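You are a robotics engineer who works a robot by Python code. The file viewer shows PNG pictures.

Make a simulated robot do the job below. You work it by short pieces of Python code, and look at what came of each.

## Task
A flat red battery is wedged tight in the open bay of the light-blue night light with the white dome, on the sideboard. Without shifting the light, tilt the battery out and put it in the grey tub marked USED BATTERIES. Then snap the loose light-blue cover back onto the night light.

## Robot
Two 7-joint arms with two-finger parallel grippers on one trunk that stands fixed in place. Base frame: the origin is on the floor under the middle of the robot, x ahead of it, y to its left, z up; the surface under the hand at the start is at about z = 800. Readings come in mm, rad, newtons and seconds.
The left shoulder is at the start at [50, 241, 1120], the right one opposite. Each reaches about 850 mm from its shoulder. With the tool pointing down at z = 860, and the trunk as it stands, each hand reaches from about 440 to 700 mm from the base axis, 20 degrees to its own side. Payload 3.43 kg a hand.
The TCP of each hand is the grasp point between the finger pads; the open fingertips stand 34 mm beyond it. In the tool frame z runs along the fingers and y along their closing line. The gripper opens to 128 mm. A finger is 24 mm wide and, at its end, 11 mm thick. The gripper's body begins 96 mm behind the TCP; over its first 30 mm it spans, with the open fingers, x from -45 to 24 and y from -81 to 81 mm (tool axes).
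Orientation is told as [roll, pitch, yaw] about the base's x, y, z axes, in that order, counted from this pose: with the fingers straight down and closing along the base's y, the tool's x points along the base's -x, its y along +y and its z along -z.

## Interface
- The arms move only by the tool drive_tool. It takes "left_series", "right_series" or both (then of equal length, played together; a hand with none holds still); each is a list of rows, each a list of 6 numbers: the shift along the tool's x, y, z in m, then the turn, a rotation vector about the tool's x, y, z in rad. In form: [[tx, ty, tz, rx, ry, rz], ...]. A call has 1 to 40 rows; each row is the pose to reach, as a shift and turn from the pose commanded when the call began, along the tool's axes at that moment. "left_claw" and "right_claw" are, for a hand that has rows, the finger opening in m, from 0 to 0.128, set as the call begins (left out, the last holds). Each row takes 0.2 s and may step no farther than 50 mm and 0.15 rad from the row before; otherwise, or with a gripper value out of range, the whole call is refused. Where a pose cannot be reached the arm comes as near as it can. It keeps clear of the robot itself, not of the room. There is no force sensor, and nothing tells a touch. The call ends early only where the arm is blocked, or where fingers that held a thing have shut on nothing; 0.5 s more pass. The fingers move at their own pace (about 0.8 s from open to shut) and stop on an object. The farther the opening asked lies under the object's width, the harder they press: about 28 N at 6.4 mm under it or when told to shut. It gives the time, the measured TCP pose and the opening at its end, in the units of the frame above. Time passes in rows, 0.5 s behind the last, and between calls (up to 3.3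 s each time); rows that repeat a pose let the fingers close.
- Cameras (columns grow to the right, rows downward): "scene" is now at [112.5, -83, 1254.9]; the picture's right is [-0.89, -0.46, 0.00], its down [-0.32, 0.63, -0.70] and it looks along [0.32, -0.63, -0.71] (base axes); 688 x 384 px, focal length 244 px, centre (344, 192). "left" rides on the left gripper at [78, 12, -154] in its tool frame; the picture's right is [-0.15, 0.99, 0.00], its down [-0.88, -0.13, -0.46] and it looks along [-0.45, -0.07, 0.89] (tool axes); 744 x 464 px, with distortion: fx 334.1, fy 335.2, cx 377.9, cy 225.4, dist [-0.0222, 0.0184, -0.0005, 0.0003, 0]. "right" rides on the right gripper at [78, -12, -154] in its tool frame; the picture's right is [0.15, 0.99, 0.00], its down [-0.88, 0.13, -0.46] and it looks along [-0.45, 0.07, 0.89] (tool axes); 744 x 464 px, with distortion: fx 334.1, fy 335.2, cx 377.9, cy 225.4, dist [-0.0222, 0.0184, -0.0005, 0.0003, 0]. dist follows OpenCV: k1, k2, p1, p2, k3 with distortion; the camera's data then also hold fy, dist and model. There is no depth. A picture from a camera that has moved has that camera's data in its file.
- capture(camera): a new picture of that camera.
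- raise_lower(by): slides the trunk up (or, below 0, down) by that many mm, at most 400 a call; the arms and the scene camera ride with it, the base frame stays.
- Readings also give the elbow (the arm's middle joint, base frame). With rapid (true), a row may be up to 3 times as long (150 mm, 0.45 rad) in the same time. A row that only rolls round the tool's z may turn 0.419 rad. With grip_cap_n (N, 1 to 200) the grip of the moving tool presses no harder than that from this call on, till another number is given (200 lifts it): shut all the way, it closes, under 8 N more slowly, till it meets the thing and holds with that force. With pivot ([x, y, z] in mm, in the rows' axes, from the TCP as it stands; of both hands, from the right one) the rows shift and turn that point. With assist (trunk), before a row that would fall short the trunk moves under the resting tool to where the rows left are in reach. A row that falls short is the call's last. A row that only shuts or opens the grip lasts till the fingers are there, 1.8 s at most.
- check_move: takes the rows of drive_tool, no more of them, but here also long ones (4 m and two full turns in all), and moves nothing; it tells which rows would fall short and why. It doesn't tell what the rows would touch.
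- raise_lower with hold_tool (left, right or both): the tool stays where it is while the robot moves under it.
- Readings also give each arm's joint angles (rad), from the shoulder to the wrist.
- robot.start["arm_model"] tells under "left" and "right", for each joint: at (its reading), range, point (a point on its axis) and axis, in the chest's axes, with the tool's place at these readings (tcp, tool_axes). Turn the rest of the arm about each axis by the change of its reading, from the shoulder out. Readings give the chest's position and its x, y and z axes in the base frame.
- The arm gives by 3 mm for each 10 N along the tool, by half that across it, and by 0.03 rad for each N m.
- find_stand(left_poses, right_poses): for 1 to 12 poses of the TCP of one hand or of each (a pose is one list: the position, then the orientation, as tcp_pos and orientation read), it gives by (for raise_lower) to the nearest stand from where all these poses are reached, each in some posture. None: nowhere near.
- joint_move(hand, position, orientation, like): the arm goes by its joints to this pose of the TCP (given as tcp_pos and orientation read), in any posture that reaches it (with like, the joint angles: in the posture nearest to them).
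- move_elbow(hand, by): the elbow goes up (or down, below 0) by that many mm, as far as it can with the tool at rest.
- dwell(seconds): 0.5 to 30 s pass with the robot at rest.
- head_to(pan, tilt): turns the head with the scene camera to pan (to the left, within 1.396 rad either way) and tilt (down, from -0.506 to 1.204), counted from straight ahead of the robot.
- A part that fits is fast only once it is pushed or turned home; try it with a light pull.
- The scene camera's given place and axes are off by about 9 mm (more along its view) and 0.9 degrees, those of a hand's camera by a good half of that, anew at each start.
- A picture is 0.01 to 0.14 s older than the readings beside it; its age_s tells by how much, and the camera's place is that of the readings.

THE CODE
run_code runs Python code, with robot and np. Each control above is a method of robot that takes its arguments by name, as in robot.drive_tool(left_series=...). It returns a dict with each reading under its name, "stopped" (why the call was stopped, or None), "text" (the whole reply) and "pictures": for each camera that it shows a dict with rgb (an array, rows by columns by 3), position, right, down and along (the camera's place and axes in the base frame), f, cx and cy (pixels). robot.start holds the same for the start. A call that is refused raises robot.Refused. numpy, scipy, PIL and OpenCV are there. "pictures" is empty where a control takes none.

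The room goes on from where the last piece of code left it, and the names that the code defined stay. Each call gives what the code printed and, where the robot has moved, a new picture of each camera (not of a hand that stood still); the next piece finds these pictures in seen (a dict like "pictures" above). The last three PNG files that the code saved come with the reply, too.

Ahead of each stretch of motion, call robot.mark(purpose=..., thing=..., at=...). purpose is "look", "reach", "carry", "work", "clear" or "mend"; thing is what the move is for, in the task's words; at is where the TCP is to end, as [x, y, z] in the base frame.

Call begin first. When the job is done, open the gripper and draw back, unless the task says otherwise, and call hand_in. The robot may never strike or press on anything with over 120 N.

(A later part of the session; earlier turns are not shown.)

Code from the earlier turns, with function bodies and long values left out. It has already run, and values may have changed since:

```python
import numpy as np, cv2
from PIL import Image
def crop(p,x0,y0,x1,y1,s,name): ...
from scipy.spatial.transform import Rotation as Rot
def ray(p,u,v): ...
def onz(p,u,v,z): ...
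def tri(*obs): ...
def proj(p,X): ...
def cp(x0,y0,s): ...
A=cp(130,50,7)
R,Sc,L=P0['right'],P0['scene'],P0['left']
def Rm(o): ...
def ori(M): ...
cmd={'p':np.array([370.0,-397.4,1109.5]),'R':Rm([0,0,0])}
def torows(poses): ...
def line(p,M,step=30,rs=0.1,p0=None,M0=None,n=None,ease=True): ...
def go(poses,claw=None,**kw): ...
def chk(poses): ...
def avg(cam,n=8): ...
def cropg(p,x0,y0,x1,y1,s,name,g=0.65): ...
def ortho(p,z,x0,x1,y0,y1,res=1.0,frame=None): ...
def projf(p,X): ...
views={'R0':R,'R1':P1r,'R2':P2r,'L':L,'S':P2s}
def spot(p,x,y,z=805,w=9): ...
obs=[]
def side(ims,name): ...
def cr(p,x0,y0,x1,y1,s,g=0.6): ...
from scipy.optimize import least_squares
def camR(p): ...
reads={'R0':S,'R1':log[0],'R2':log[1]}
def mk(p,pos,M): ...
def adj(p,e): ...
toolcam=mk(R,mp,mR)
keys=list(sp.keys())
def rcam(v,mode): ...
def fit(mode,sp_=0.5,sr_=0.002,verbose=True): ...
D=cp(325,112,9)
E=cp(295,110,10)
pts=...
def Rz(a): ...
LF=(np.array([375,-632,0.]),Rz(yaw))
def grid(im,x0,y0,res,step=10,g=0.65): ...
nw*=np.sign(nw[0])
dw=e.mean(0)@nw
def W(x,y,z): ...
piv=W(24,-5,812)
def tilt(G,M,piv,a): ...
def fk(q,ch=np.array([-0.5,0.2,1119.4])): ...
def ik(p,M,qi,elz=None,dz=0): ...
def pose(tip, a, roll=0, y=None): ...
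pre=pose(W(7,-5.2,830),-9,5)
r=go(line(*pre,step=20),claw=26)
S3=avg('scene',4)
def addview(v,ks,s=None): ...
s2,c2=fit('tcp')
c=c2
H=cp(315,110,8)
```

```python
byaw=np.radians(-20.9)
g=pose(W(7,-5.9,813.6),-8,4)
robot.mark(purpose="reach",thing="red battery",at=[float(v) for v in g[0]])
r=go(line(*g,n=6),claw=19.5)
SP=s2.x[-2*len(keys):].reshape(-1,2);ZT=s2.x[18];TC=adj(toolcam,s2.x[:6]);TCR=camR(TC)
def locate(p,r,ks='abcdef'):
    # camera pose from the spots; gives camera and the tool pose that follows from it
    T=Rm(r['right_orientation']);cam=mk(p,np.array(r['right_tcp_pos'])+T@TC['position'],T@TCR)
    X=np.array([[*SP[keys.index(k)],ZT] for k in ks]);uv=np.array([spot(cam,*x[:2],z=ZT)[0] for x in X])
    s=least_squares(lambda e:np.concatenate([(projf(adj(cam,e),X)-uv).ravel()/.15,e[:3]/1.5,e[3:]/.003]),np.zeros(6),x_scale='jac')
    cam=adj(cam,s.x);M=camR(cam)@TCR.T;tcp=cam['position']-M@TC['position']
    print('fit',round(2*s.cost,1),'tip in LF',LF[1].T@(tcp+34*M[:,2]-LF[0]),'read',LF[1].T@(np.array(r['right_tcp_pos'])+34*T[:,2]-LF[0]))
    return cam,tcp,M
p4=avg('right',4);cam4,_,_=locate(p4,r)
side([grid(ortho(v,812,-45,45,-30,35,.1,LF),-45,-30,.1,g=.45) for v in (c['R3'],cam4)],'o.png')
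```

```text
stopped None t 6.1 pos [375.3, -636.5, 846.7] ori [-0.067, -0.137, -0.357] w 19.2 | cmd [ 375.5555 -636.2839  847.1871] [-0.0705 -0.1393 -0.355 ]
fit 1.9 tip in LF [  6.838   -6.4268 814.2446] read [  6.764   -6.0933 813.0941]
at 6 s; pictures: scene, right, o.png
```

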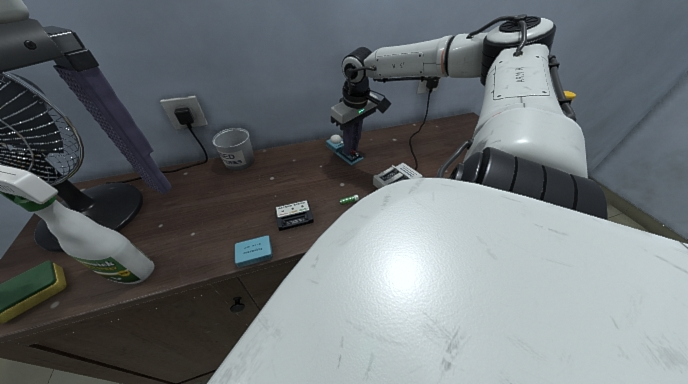

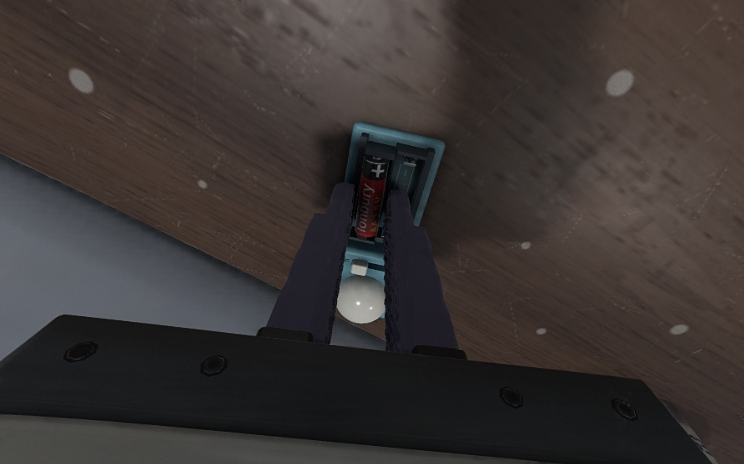

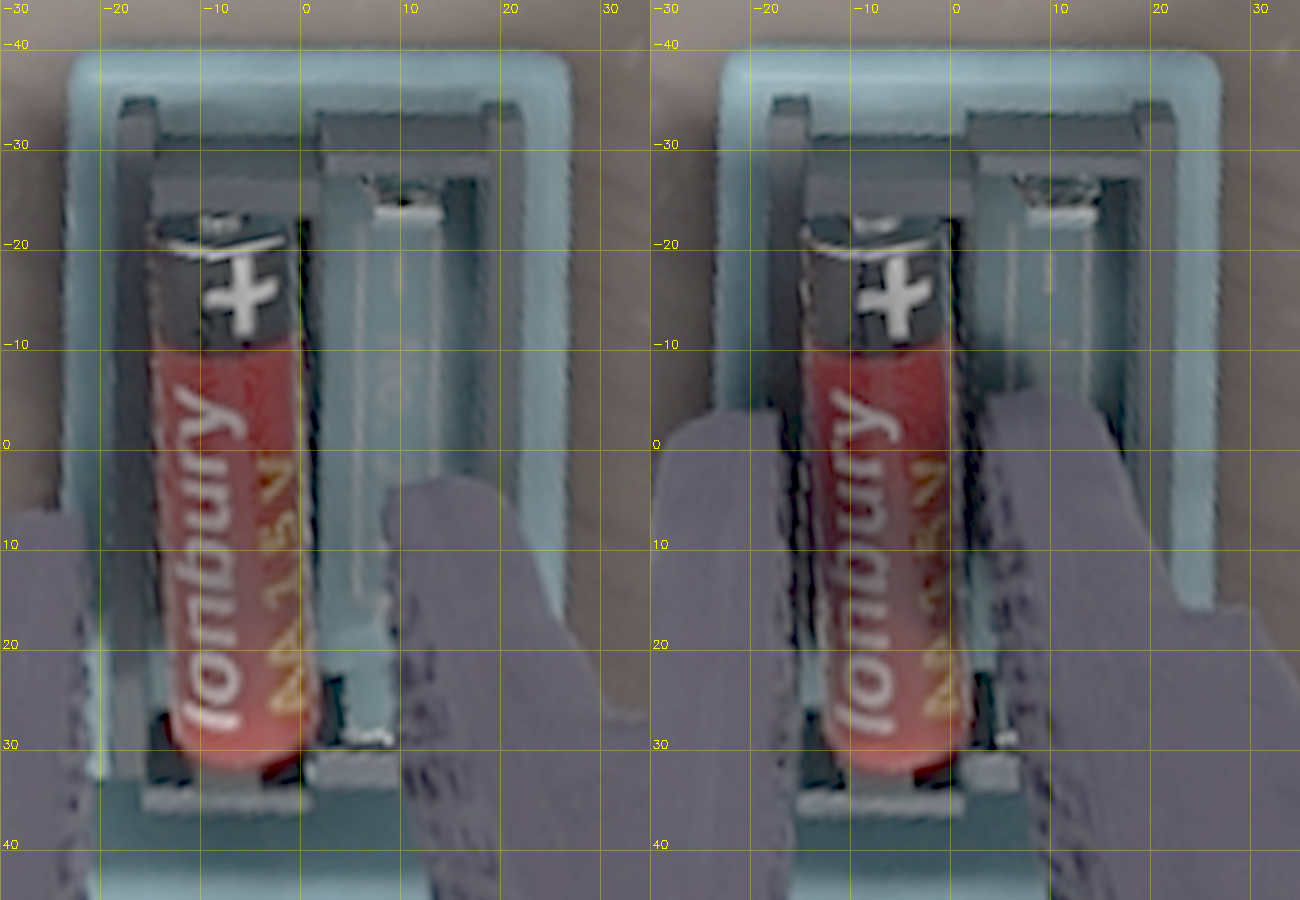

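```python
r=go([g],claw=0)
p5=avg('right',2);cam5,_,_=locate(p5,r)
piv=W(24,-5.7,814.5)
def tl(a,dz,ro=0):
    Q=Rot.from_rotvec(Rz(byaw)@[0,np.radians(a),0]).as_matrix()@Rot.from_rotvec(Rz(byaw)@[-np.radians(ro),0,0]).as_matrix()
    return (piv+Q@(g[0]-piv)+[0,0,dz],Q@g[1])
ims=[cam5]
if 10.5<r['right_width']<15.5:
    robot.mark(purpose="work",thing="red battery",at=[float(v) for v in tl(15,-1.5,2)[0]])
    r=go([tl(0.2,-1),tl(1,-1.5,.1),tl(2,-1.6,.3),tl(3,-1.6,.4),tl(4,-1.6,.5),tl(5,-1.6,.7)])
    p6=avg('right',2);cam6,_,_=locate(p6,r);ims.append(cam6)
side([grid(ortho(v,812,-45,45,-30,35,.1,LF),-45,-30,.1,g=.45) for v in ims],'o.png')
side([cr(S3,315,115,385,175,10),cr(avg('scene',3),315,115,385,175,10)],'b.png')
```

```text
stopped None t 6.8 pos [375.7, -635.9, 847.5] ori [-0.067, -0.137, -0.357] w 12.7 | cmd [ 375.5555 -636.2839  847.1871] [-0.0705 -0.1393 -0.355 ]
fit 1.8 tip in LF [  6.8378  -6.4514 814.8316] read [  6.8978  -5.3847 813.8941]
stopped None t 8.3 pos [377.5, -636.8, 847.0] ori [-0.083, -0.053, -0.359] w 12.7 | cmd [ 378.4336 -636.9557  847.3203] [-0.0818 -0.0519 -0.3534]
fit 4.4 tip in LF [  6.9693  -5.6512 814.1931] read [  6.0897  -6.1817 813.1646]
at 8 s; pictures: scene, right, o.png, b.png
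```

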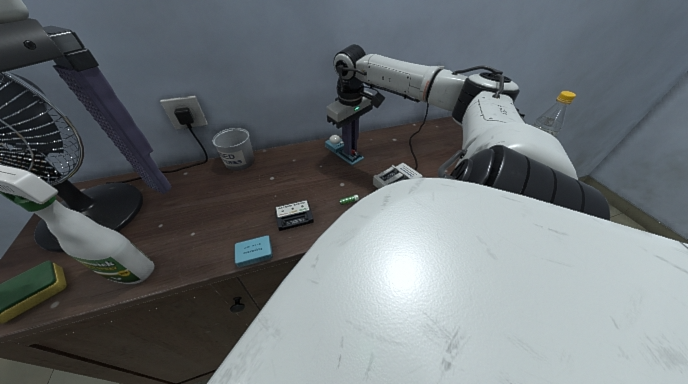

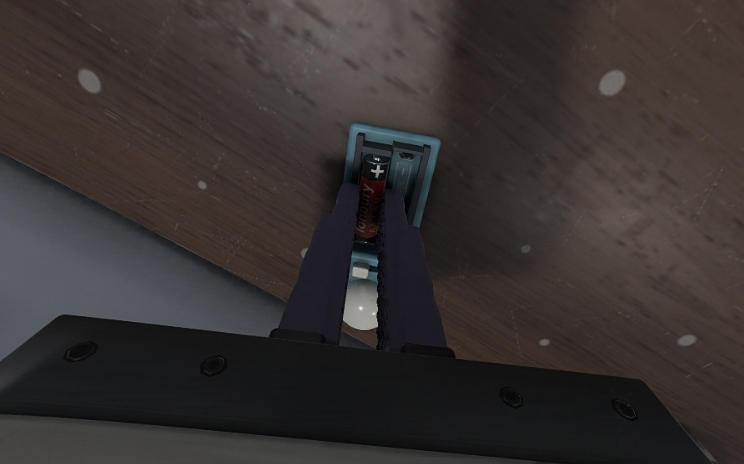

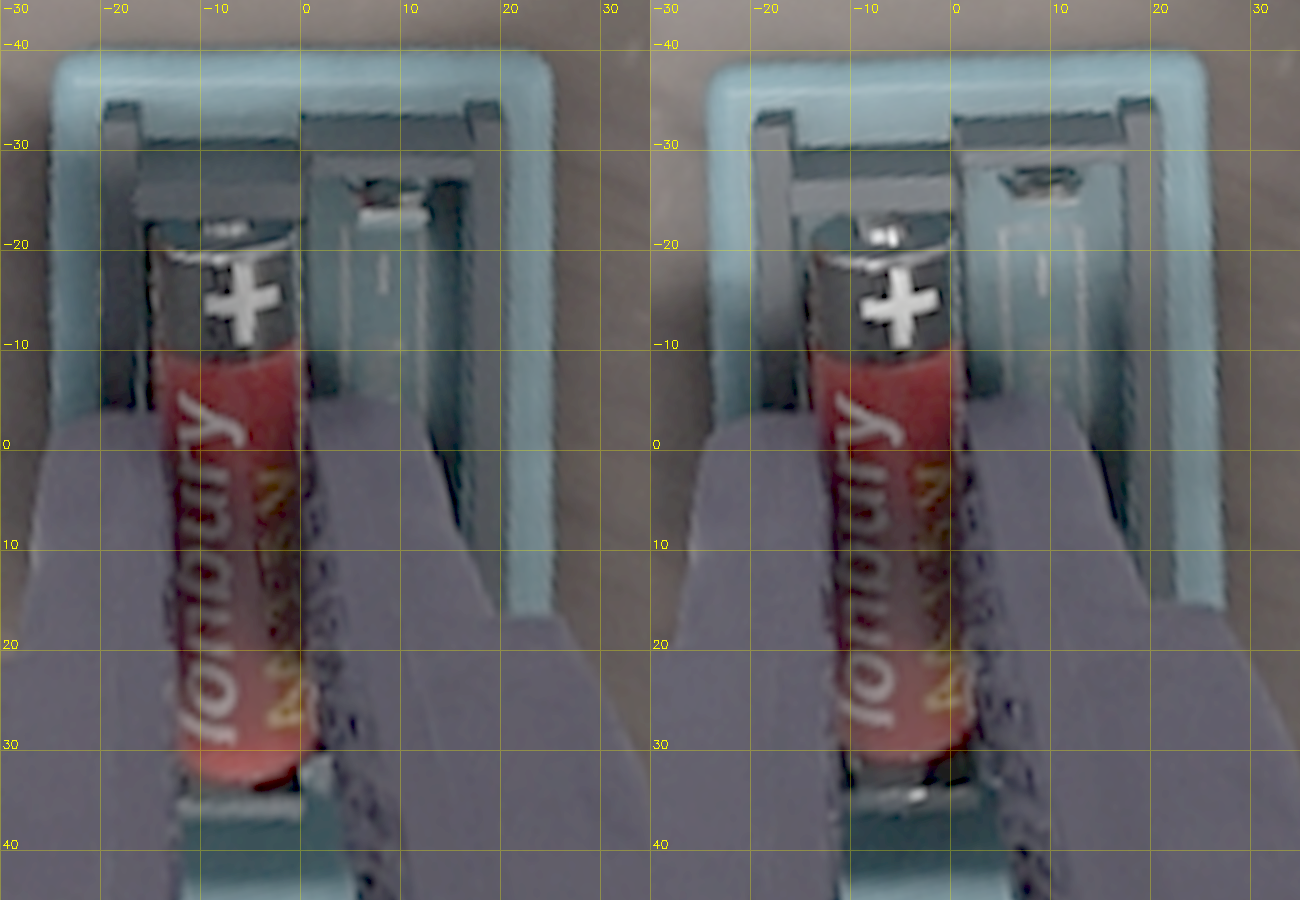

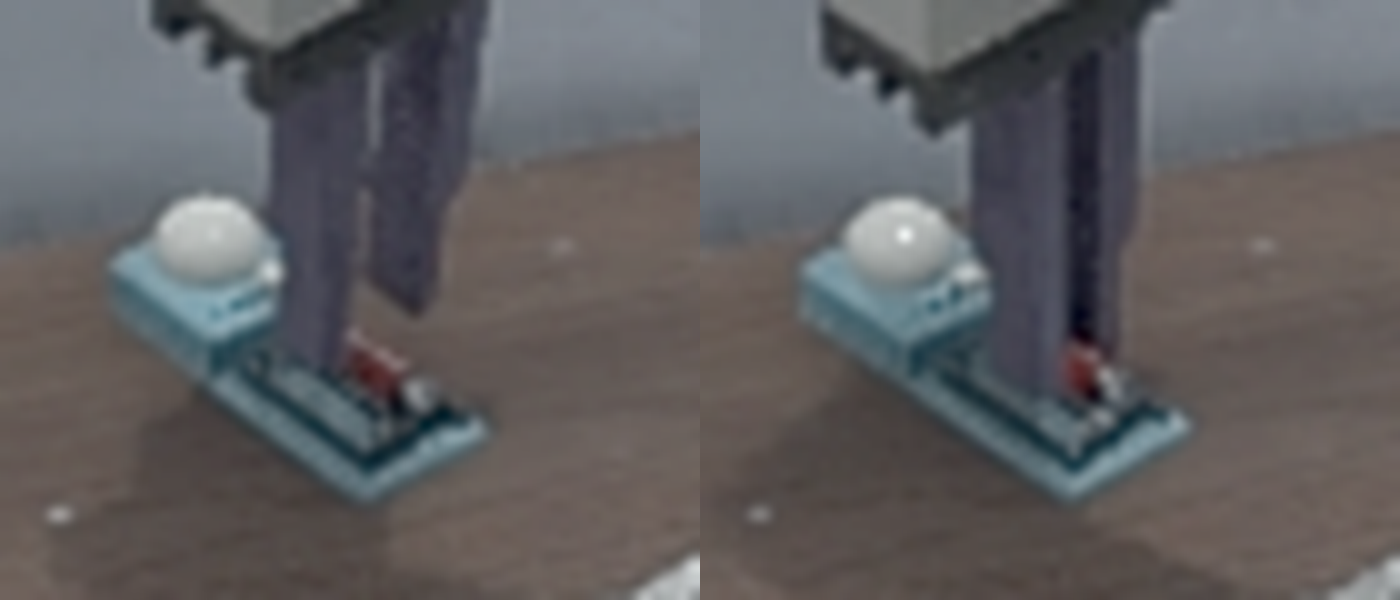

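```python
print(r['text'])
for z in (1000,1050,1100): 
    b=onz(c['S'],567,95,z);print(b,dw-b@nw)
chk([tl(a,-1.6,.7+(a-5)*.25) for a in range(6,17)])
side([cr(p,335,115,450,260,5,.5) for p in (p4,p5,p6)],'o.png')
```

```text
t: 8.3
left_tcp_pos: [365.4, -73.4, 1129.1]
left_orientation: [-0.001, -0.001, -0.001]
left_width: 128.0
left_joint angles: [2.143, -0.026, -1.454, 1.311, -1.031, 1.792, -1.707]
left_elbow: [305.9, 215.5, 1284.4]
right_tcp_pos: [377.5, -636.8, 847.0]
right_orientation: [-0.083, -0.053, -0.359]
right_width: 12.7
right_joint angles: [0.23, 1.431, -0.183, 1.388, -1.806, 1.559, -2.937]
right_elbow: [79.4, -545.4, 1079.5]
right joints allow a turn about the tool's z of: [6.109, 0.0]
trunk travel left (down, up): [-291.0, 110.0]
chest position: [-0.1, -0.0, 1118.8]
chest axes: [[1.0, -0.0001, -0.0002], [0.0001, 1.0, 0.0001], [0.0002, -0.0001, 1.0]]
head pan, tilt: [-1.098, 0.789]
[-121.8906 -883.1117 1000.    ] 296.44182232429705
[ -79.6493 -734.4578 1050.    ] 371.7723578139946
[ -37.4079 -585.8038 1100.    ] 447.10289330369216
every row is in reach
at 8 s; pictures: scene, o.png
```

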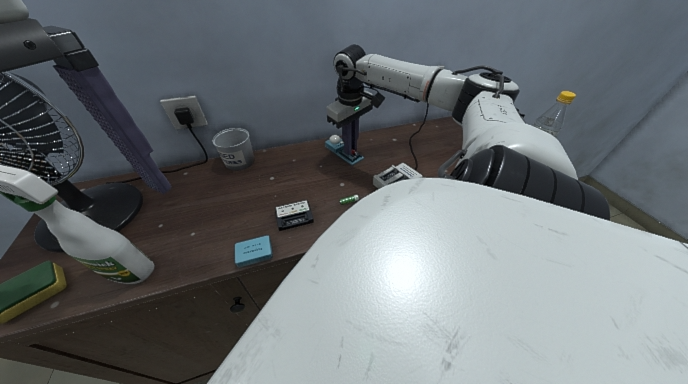

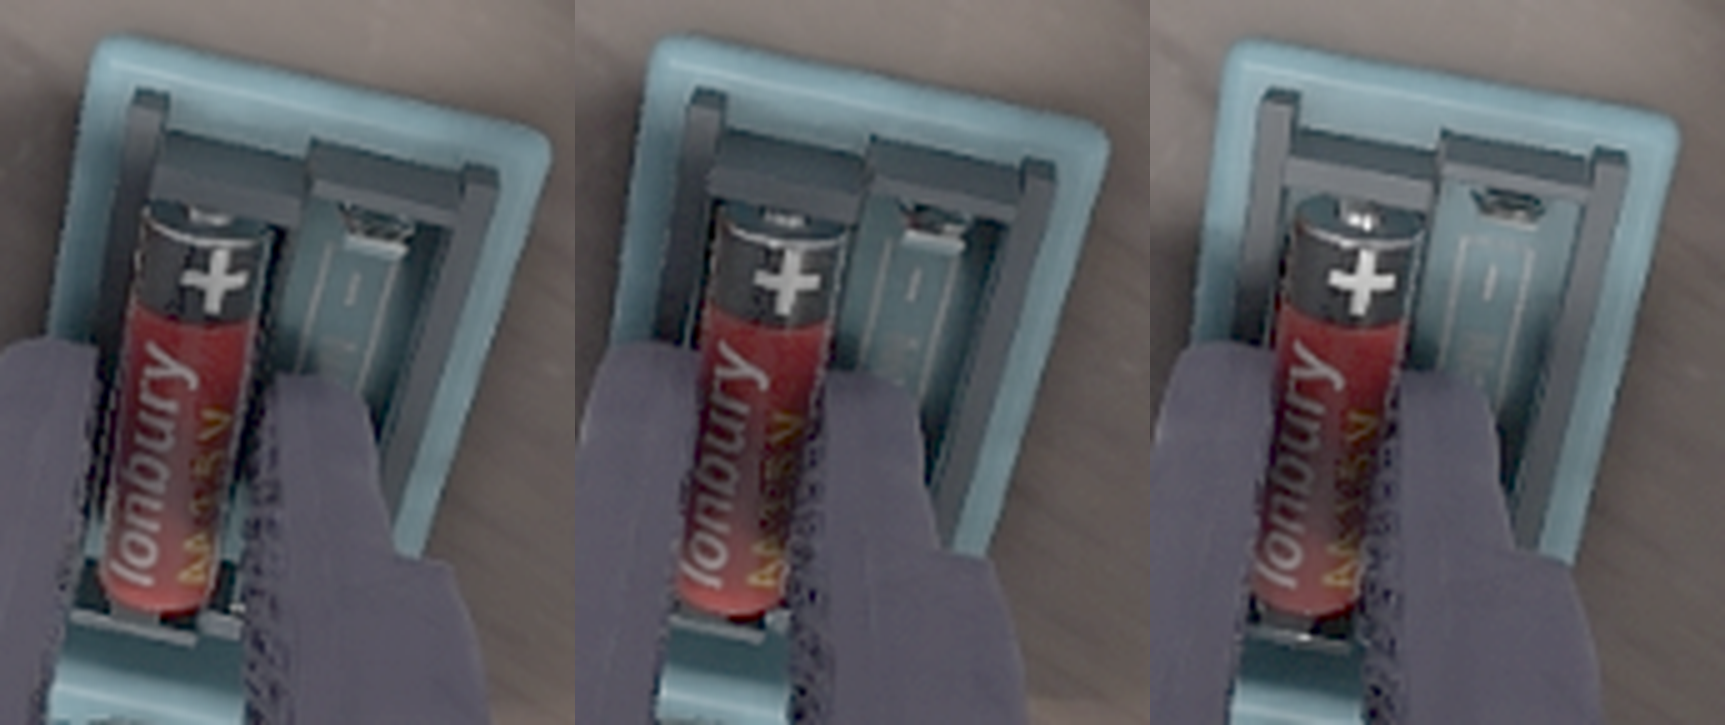

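```python
r=go([tl(a,-1.6-(a-5)*.03,.7+(a-5)*.25) for a in (6,7.5,9,10.5,12,13.5,15,16)])
p7=avg('right',2);cam7,_,_=locate(p7,r,'abcde')
print(r['right_joint angles'],r['right_elbow'])
side([grid(ortho(v,812,-45,45,-30,35,.1,LF),-45,-30,.1,g=.45) for v in (cam6,cam7)],'o.png')
side([cr(S3,315,115,385,175,10),cr(avg('scene',3),315,115,385,175,10)],'b.png')
```

```text
stopped None t 10.4 pos [385.3, -637.8, 850.5] ori [-0.125, 0.141, -0.344] w 12.7 | cmd [ 385.4005 -637.9432  849.7626] [-0.1262  0.1408 -0.3465]
fit 2.5 tip in LF [  6.9346  -6.59   817.0128] read [  7.2577  -5.8184 817.1001]
[1.532, 1.346, -1.655, 1.136, -1.632, 1.611, -3.014] [139.5, -538.8, 1112.9]
at 10 s; pictures: scene, right, o.png, b.png
```

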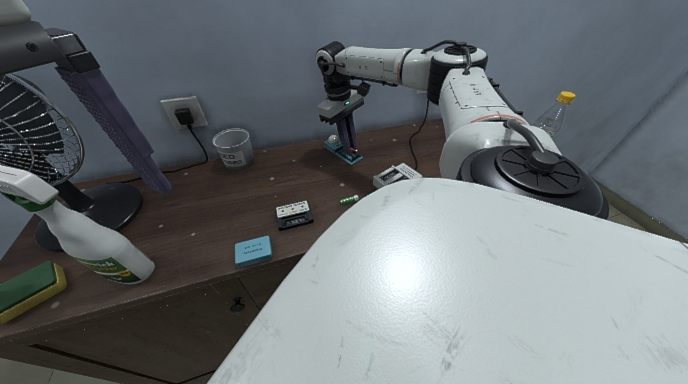

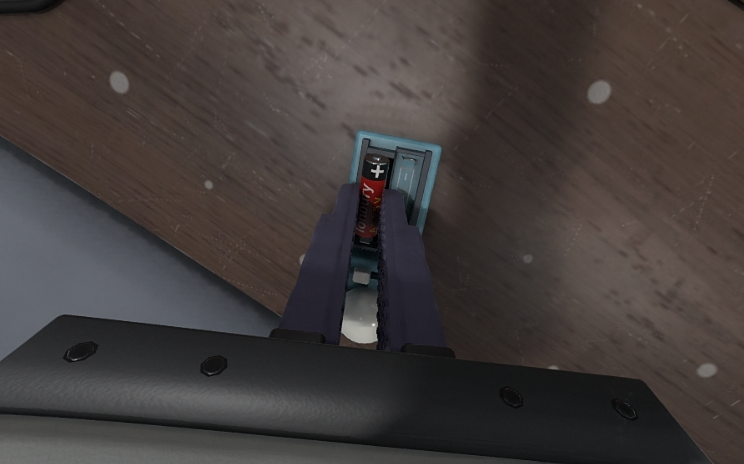

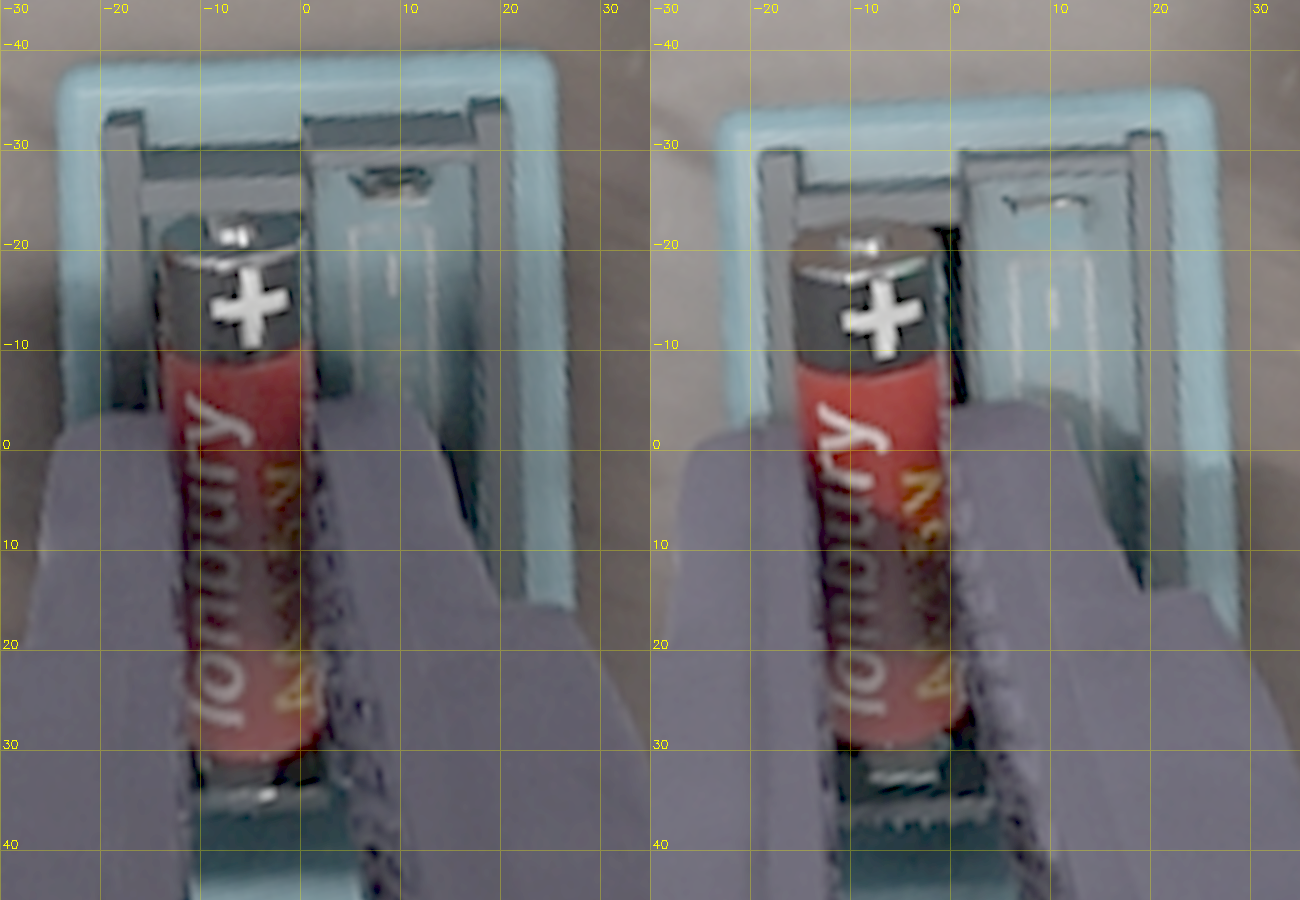

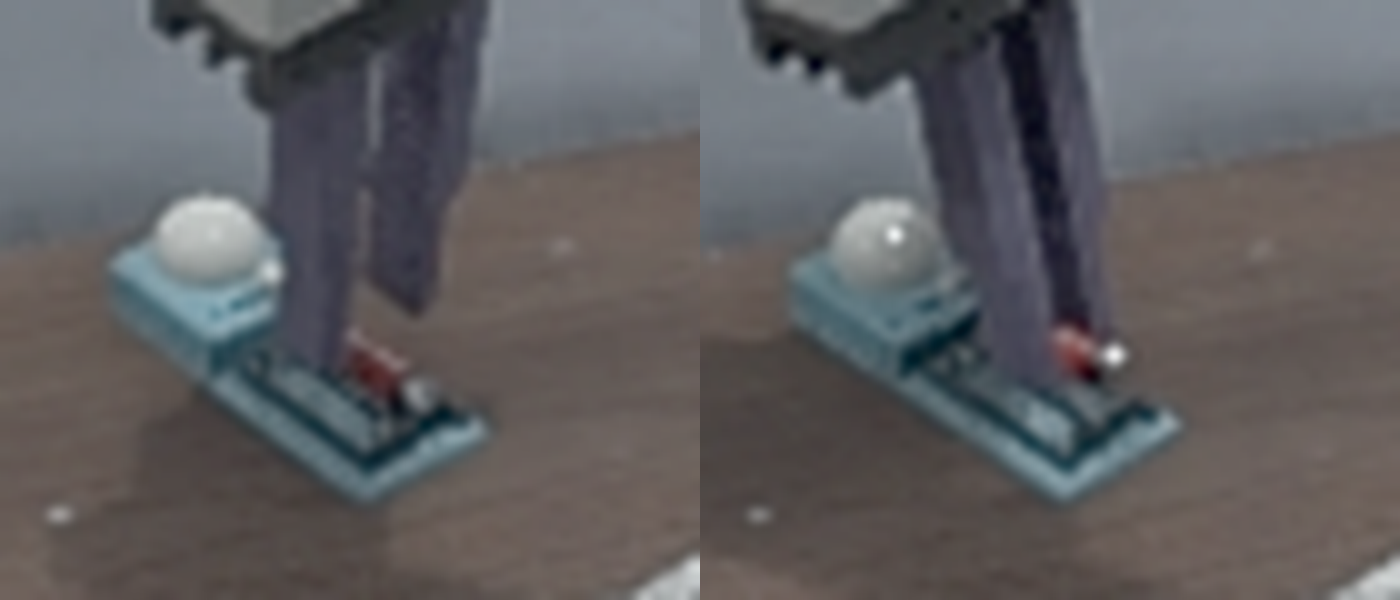

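```python
side([cr(R,265,265,355,355,9,.7),cr(S3,200,115,270,180,12,.7)],'b.png')
for z in (875,885):
    side([grid(ortho(c[v],z,600,730,-520,-390,.2),600,-520,.2,g=.7) for v in ('R0','S')],'t%d.png'%z)
_=robot.capture(camera='scene')
```

```text
at 10 s; pictures: b.png, t875.png, t885.png
```

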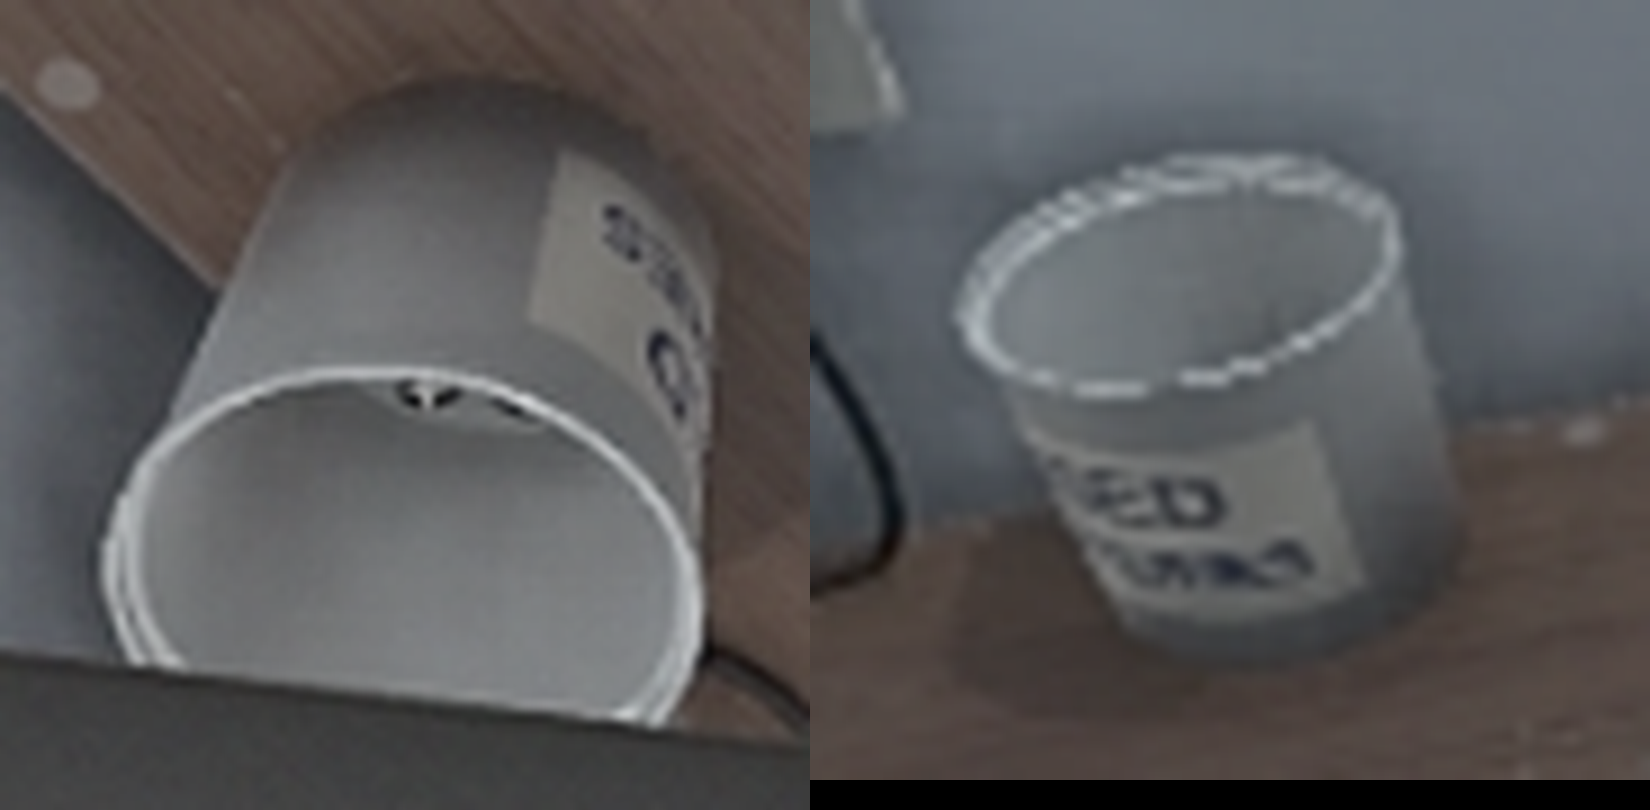

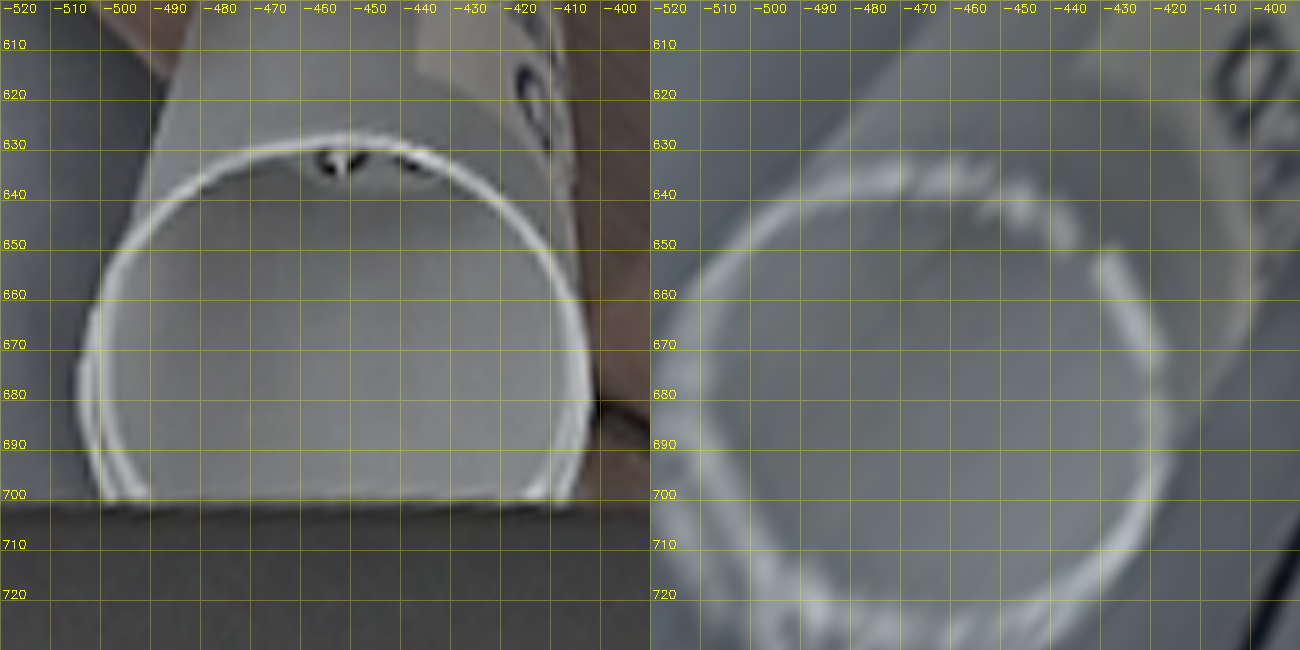

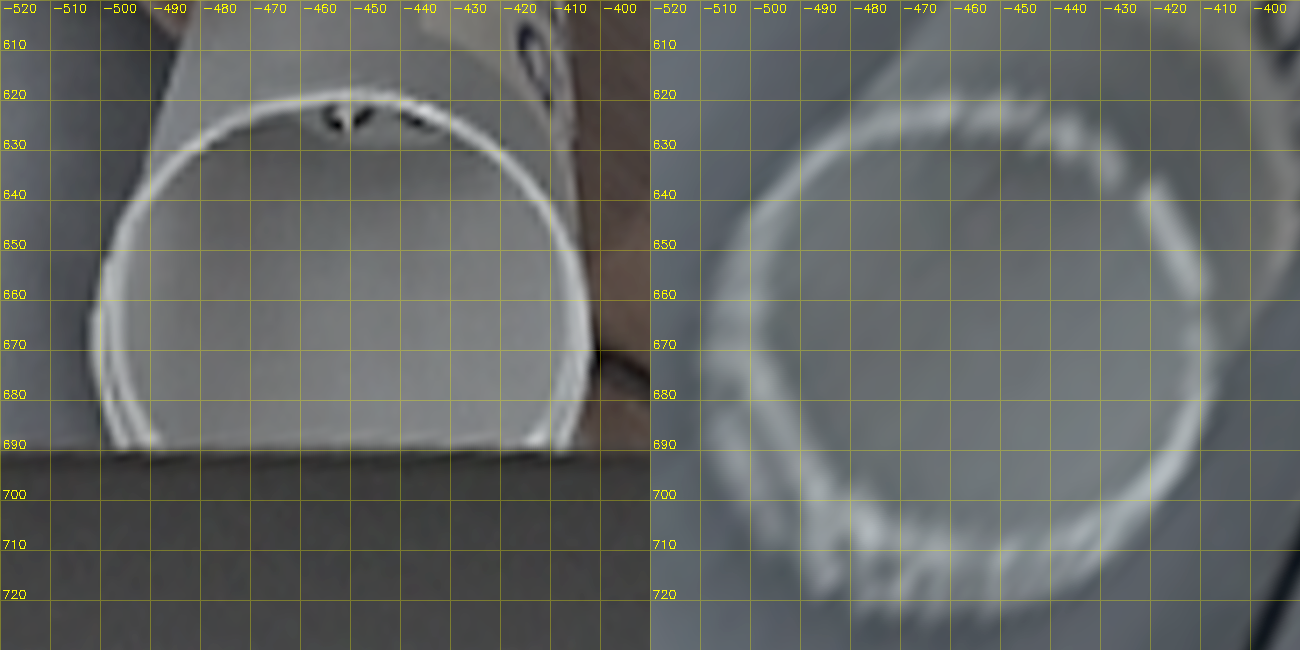

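```python
TUB=np.array([660,-451,0.])
qn=np.array(r['right_joint angles'])
for yw in (-25,-35):
  for a in (-18,-22,-26):
    y=np.radians(yw);u=Rz(y)[:,0]
    for o,z in ((0,920),(12,838)):
        p,M=pose(TUB+o*u+[0,0,z],a,0,y);q,er=ik(p,M,qn,1150)
        print(yw,a,z,q.round(2),round(er,1),fk(q)[2].round(),'wall',round(dw-(p+M@[-45,-81,-96])@nw))
o,d=ray(c['S'],183,113);print('socket',o+d*(dw-o@nw)/(d@nw))
```

```text
-25 -18 920 [ 1.7   0.76 -1.63  0.91 -1.69  1.39 -2.55] 0.0 [ 286. -440. 1150.] wall 19
-25 -18 838 [ 1.73  0.68 -2.09  0.82 -1.36  1.09 -2.58] 0.0 [ 300. -423. 1150.] wall 8
-25 -22 920 [ 1.72  0.83 -1.66  1.05 -1.73  1.33 -2.46] 0.0 [ 272. -455. 1150.] wall 28
-25 -22 838 [ 1.74  0.75 -2.05  0.97 -1.5   1.03 -2.46] 0.0 [ 286. -440. 1150.] wall 17
-25 -26 920 [ 1.73  0.88 -1.69  1.18 -1.79  1.27 -2.37] 0.0 [ 260. -468. 1150.] wall 37
-25 -26 838 [ 1.75  0.81 -2.05  1.1  -1.63  0.98 -2.34] 0.0 [ 275. -453. 1150.] wall 26
-35 -18 920 [ 1.7   0.72 -1.62  0.88 -1.74  1.43 -2.37] 0.0 [ 293. -431. 1150.] wall 33
-35 -18 838 [ 1.73  0.65 -2.1   0.8  -1.39  1.12 -2.38] 0.0 [ 306. -414. 1150.] wall 21
-35 -22 920 [ 1.71  0.78 -1.65  1.02 -1.79  1.38 -2.27] 0.0 [ 282. -445. 1150.] wall 42
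-35 -22 838 [ 1.73  0.71 -2.06  0.95 -1.54  1.08 -2.26] 0.0 [ 294. -430. 1150.] wall 31
-35 -26 920 [ 1.72  0.83 -1.68  1.14 -1.85  1.34 -2.18] 0.0 [ 272. -456. 1150.] wall 52
-35 -26 838 [ 1.74  0.76 -2.05  1.07 -1.67  1.04 -2.14] 0.0 [ 285. -441. 1150.] wall 40
socket [ 766.5404 -414.7718  956.3949]
at 10 s; pictures: none, as the robot has not moved
```

```python
ty=np.radians(-32);tu=Rz(ty)[:,0]
over=pose(TUB+4*tu+[0,0,925],-21,0,ty)
inn=pose(TUB+11*tu+[0,0,840],-21,0,ty)
robot.mark(purpose="carry",thing="red battery",at=[float(v) for v in inn[0]])
bu=Rz(byaw)[:,0]
rows=[]
for a,b,z in ((16,1,1.5),(15.7,2.5,5),(15,4,12),(13,6,24),(11,8,36)):
    p,M=tl(a,-1.9,3.45);rows.append((p-b*bu+[0,0,z],M))
r=go(rows)
p8=avg('right',2);cam8,_,_=locate(p8,r,'abcde')
side([grid(ortho(v,812,-45,45,-30,35,.1,LF),-45,-30,.1,g=.45) for v in (cam7,cam8)],'o.png')
side([cr(S3,315,115,385,175,10),cr(avg('scene',3),315,115,385,175,10)],'b.png')
```

```text
stopped None t 11.9 pos [374.3, -634.8, 885.4] ori [-0.128, 0.056, -0.343] w 12.7 | cmd [ 374.9411 -633.9491  884.6105] [-0.1278  0.0535 -0.3467]
fit 2.3 tip in LF [ -2.0488  -7.2433 852.0027] read [ -1.1811  -7.2939 851.731 ]
at 12 s; pictures: scene, right, o.png, b.png
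```

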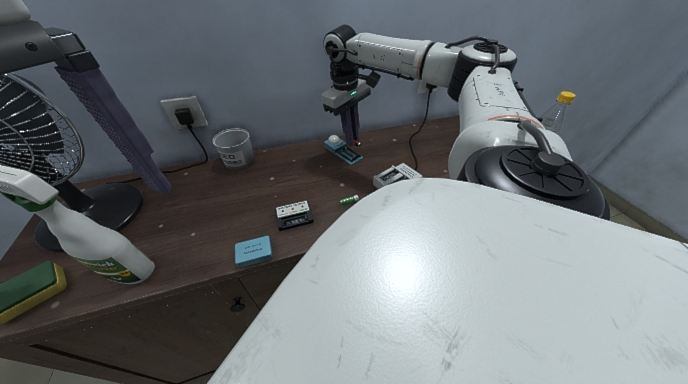

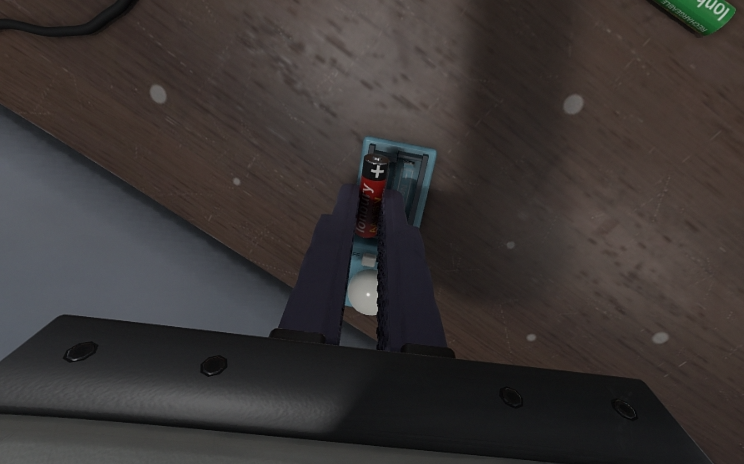

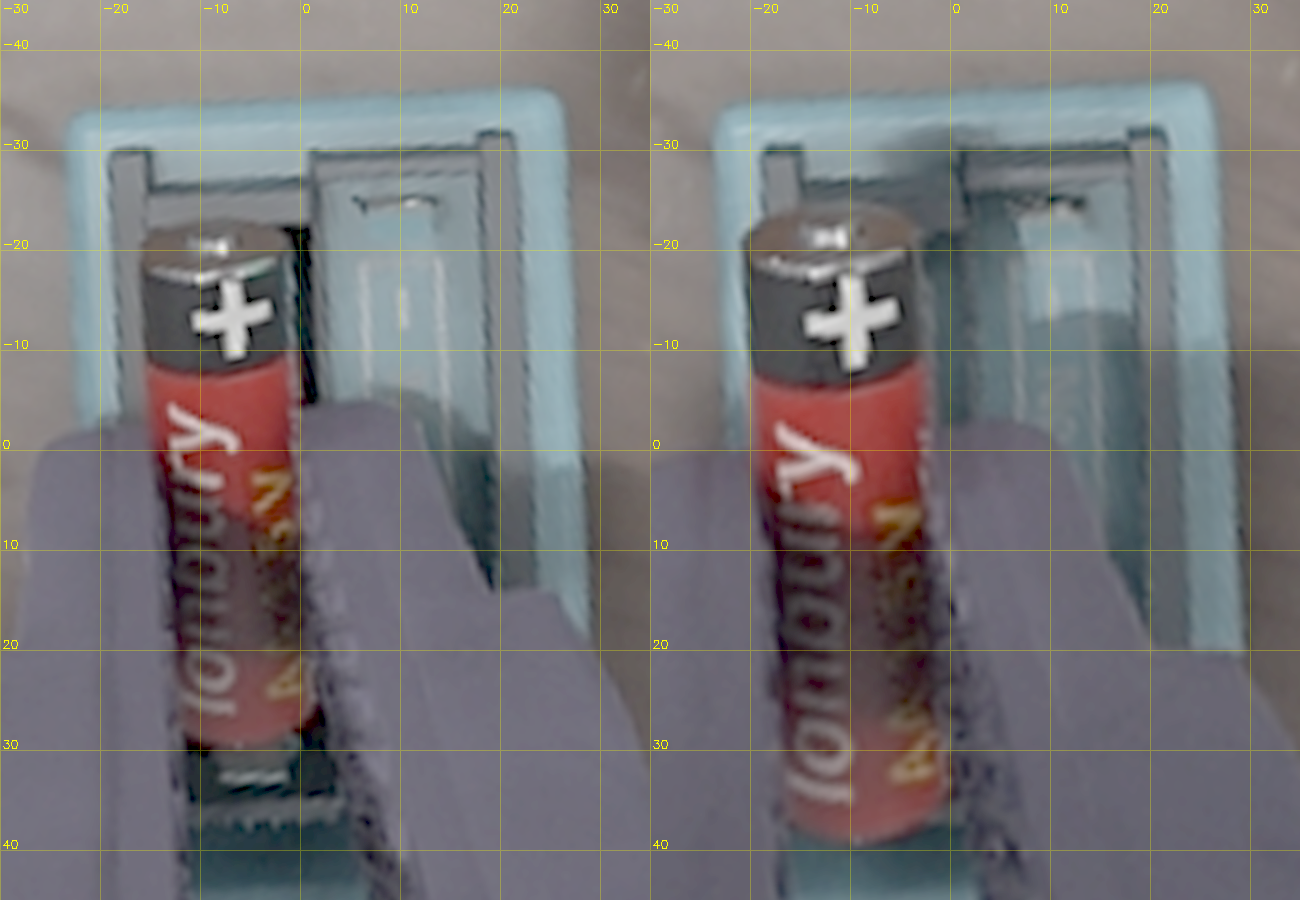

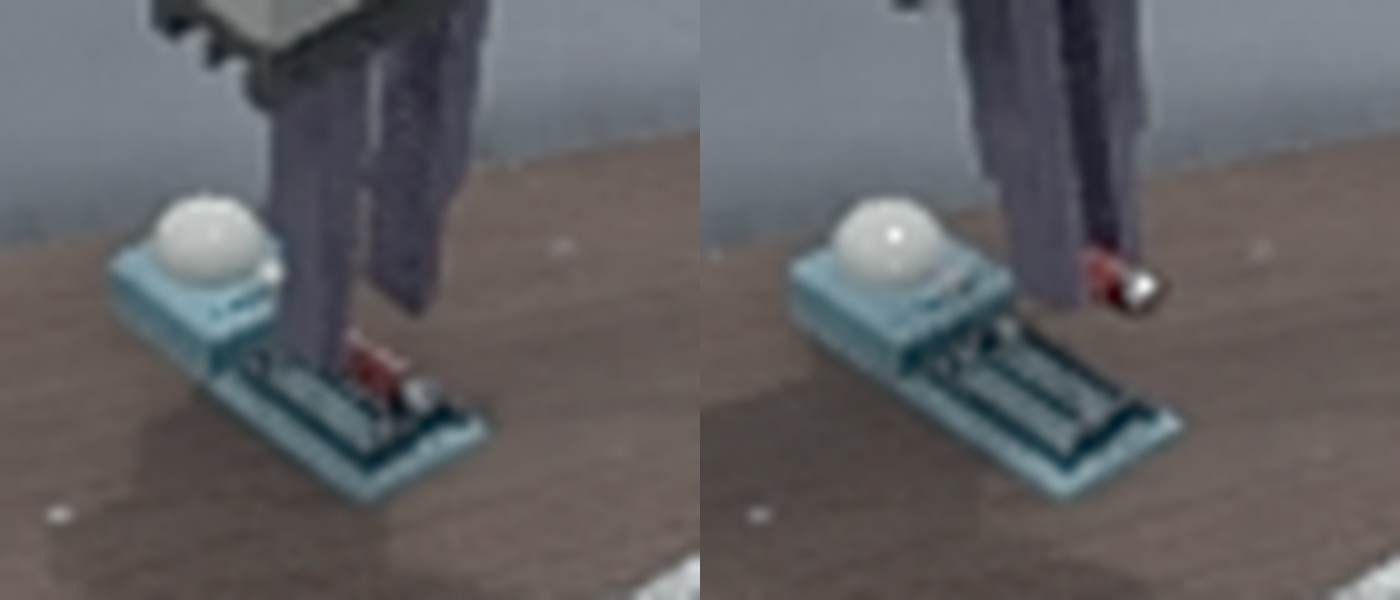

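```python
def bez(c1_,c2_,p,M,n,rot=(0,1)):
    p0,M0=cmd['p'],cmd['R'];rv=Rot.from_matrix(M0.T@M).as_rotvec();out=[]
    for i in range(1,n+1):
        s=i/n;t=s*s*(3-2*s);k=np.clip((s-rot[0])/(rot[1]-rot[0]),0,1);k=k*k*(3-2*k)
        out.append(((1-t)**3*p0+3*t*(1-t)**2*np.array(c1_)+3*t*t*(1-t)*np.array(c2_)+t**3*np.array(p),M0@Rot.from_rotvec(rv*k).as_matrix()))
    return out
def steps(rows):
    P=[(cmd['p'],cmd['R'])]+rows
    return max(np.linalg.norm(a[0]-b[0]) for a,b in zip(P,P[1:])),max(Rot.from_matrix(a[1].T@b[1]).magnitude() for a,b in zip(P,P[1:]))
def wallgap(rows): return min(min(dw-(p+M@[-45,-81,-96])@nw,dw-(p+M@[-45,81,-96])@nw,dw-(p+M@[0,0,-236])@nw-58) for p,M in rows)
def reach(rows):
    t=robot.check_move(right_series=[[float(x) for x in r] for r in torows(rows)])['text'];print(t);return t.startswith('every')
rows=bez(cmd['p']+[10,30,60],over[0]+[-90,-25,15],*over,15,rot=(0,.85))
print(steps(rows),wallgap(rows))
if reach(rows) and wallgap(rows)>15:
    r=go(rows)
    p9=avg('right',2);S9=avg('scene',4)
    def camof(p,r):
        T=Rm(r['right_orientation']);return mk(p,np.array(r['right_tcp_pos'])+T@TC['position'],T@TCR)
    cam9=camof(p9,r)
    im=cr(p9,260,130,480,340,4,.7).copy()
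    th=np.linspace(0,2*np.pi,40)
    for z,rr in ((893,47),(805,42)):
        for u,v in projf(cam9,np.stack([660+rr*np.cos(th),-451+rr*np.sin(th),z+0*th],1)): cv2.circle(im,(int((u-260+.5)*4),int((v-130+.5)*4)),2,(255,255,0),-1)
    Image.fromarray(im).save('a.png')
```

```text
(np.float64(42.29093661304226), 0.056058783191839656) 31.945171770795582
every row is in reach
stopped None t 15.2 pos [652.9, -445.5, 957.3] ori [-0.001, -0.363, -0.56] w 12.7 | cmd [ 653.0591 -446.6629  956.7417] [-0.     -0.3665 -0.5585]
at 15 s; pictures: scene, right, a.png
```

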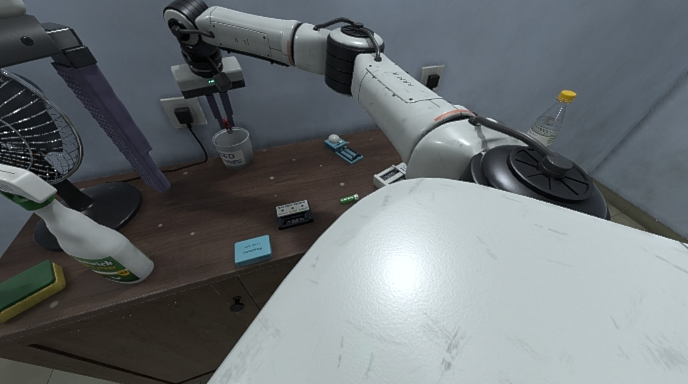

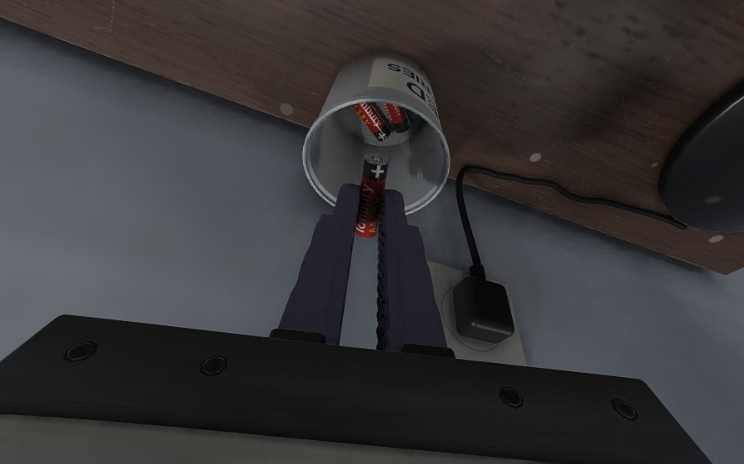

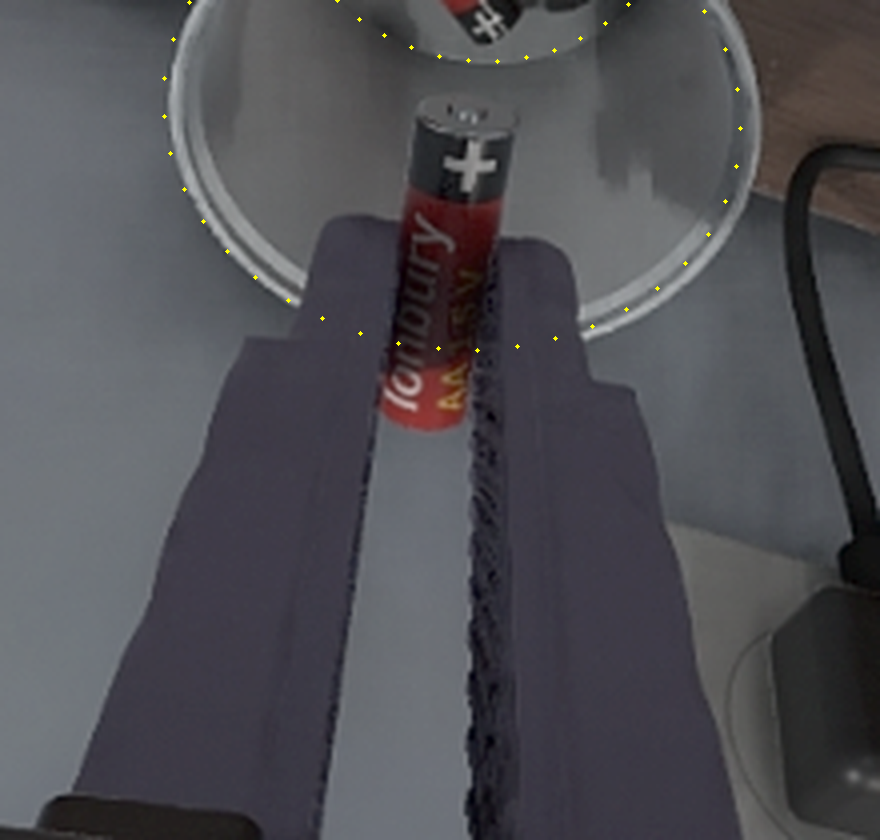

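```python
TUB=np.array([661,-449,0.])
inn=pose(TUB+11*tu+[0,0,838],-21,0,ty)
plug,e=tri((cam9,484,312),(c['S'],183.5,116));pl=inn[1].T@(plug-inn[0]);print(plug,e,pl,dw-plug@nw)
rows=line(*inn,step=22)
if pl[1]>81+22+8 and reach(rows):
    r=go(rows)
    if r['stopped'] is None:
        robot.mark(purpose="clear",thing="red battery",at=[float(v) for v in over[0]])
        r=go([inn],claw=23)
        cropg(avg('right',2),250,80,500,330,4,'a.png')
```

```text
[ 757.0993 -407.1468  954.3009] [0.6, 0.6] [-86.7873  86.4184 -57.2606] 12.066699061830718
at 15 s; pictures: none, as the robot has not moved
```

```python
if reach(rows):
    r=go(rows)
    if r['stopped'] is None:
        robot.mark(purpose="clear",thing="red battery",at=[float(v) for v in over[0]])
        r=go([inn],claw=23)
        cropg(avg('right',2),250,80,500,330,4,'a.png')
print(r['right_joint angles'],r['right_elbow'])
```

```text
every row is in reach
stopped None t 16.7 pos [659.9, -447.4, 869.8] ori [0.001, -0.363, -0.56] w 12.7 | cmd [ 659.9955 -448.3723  869.7417] [-0.     -0.3665 -0.5585]
stopped None t 17.4 pos [659.9, -447.3, 869.8] ori [0.001, -0.363, -0.56] w 22.9 | cmd [ 659.9955 -448.3723  869.7417] [ 0.     -0.3665 -0.5585]
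[1.518, 0.749, -1.564, 0.929, -1.838, 1.258, -2.358] [288.7, -436.8, 1104.1]
at 17 s; pictures: scene, right, a.png
```

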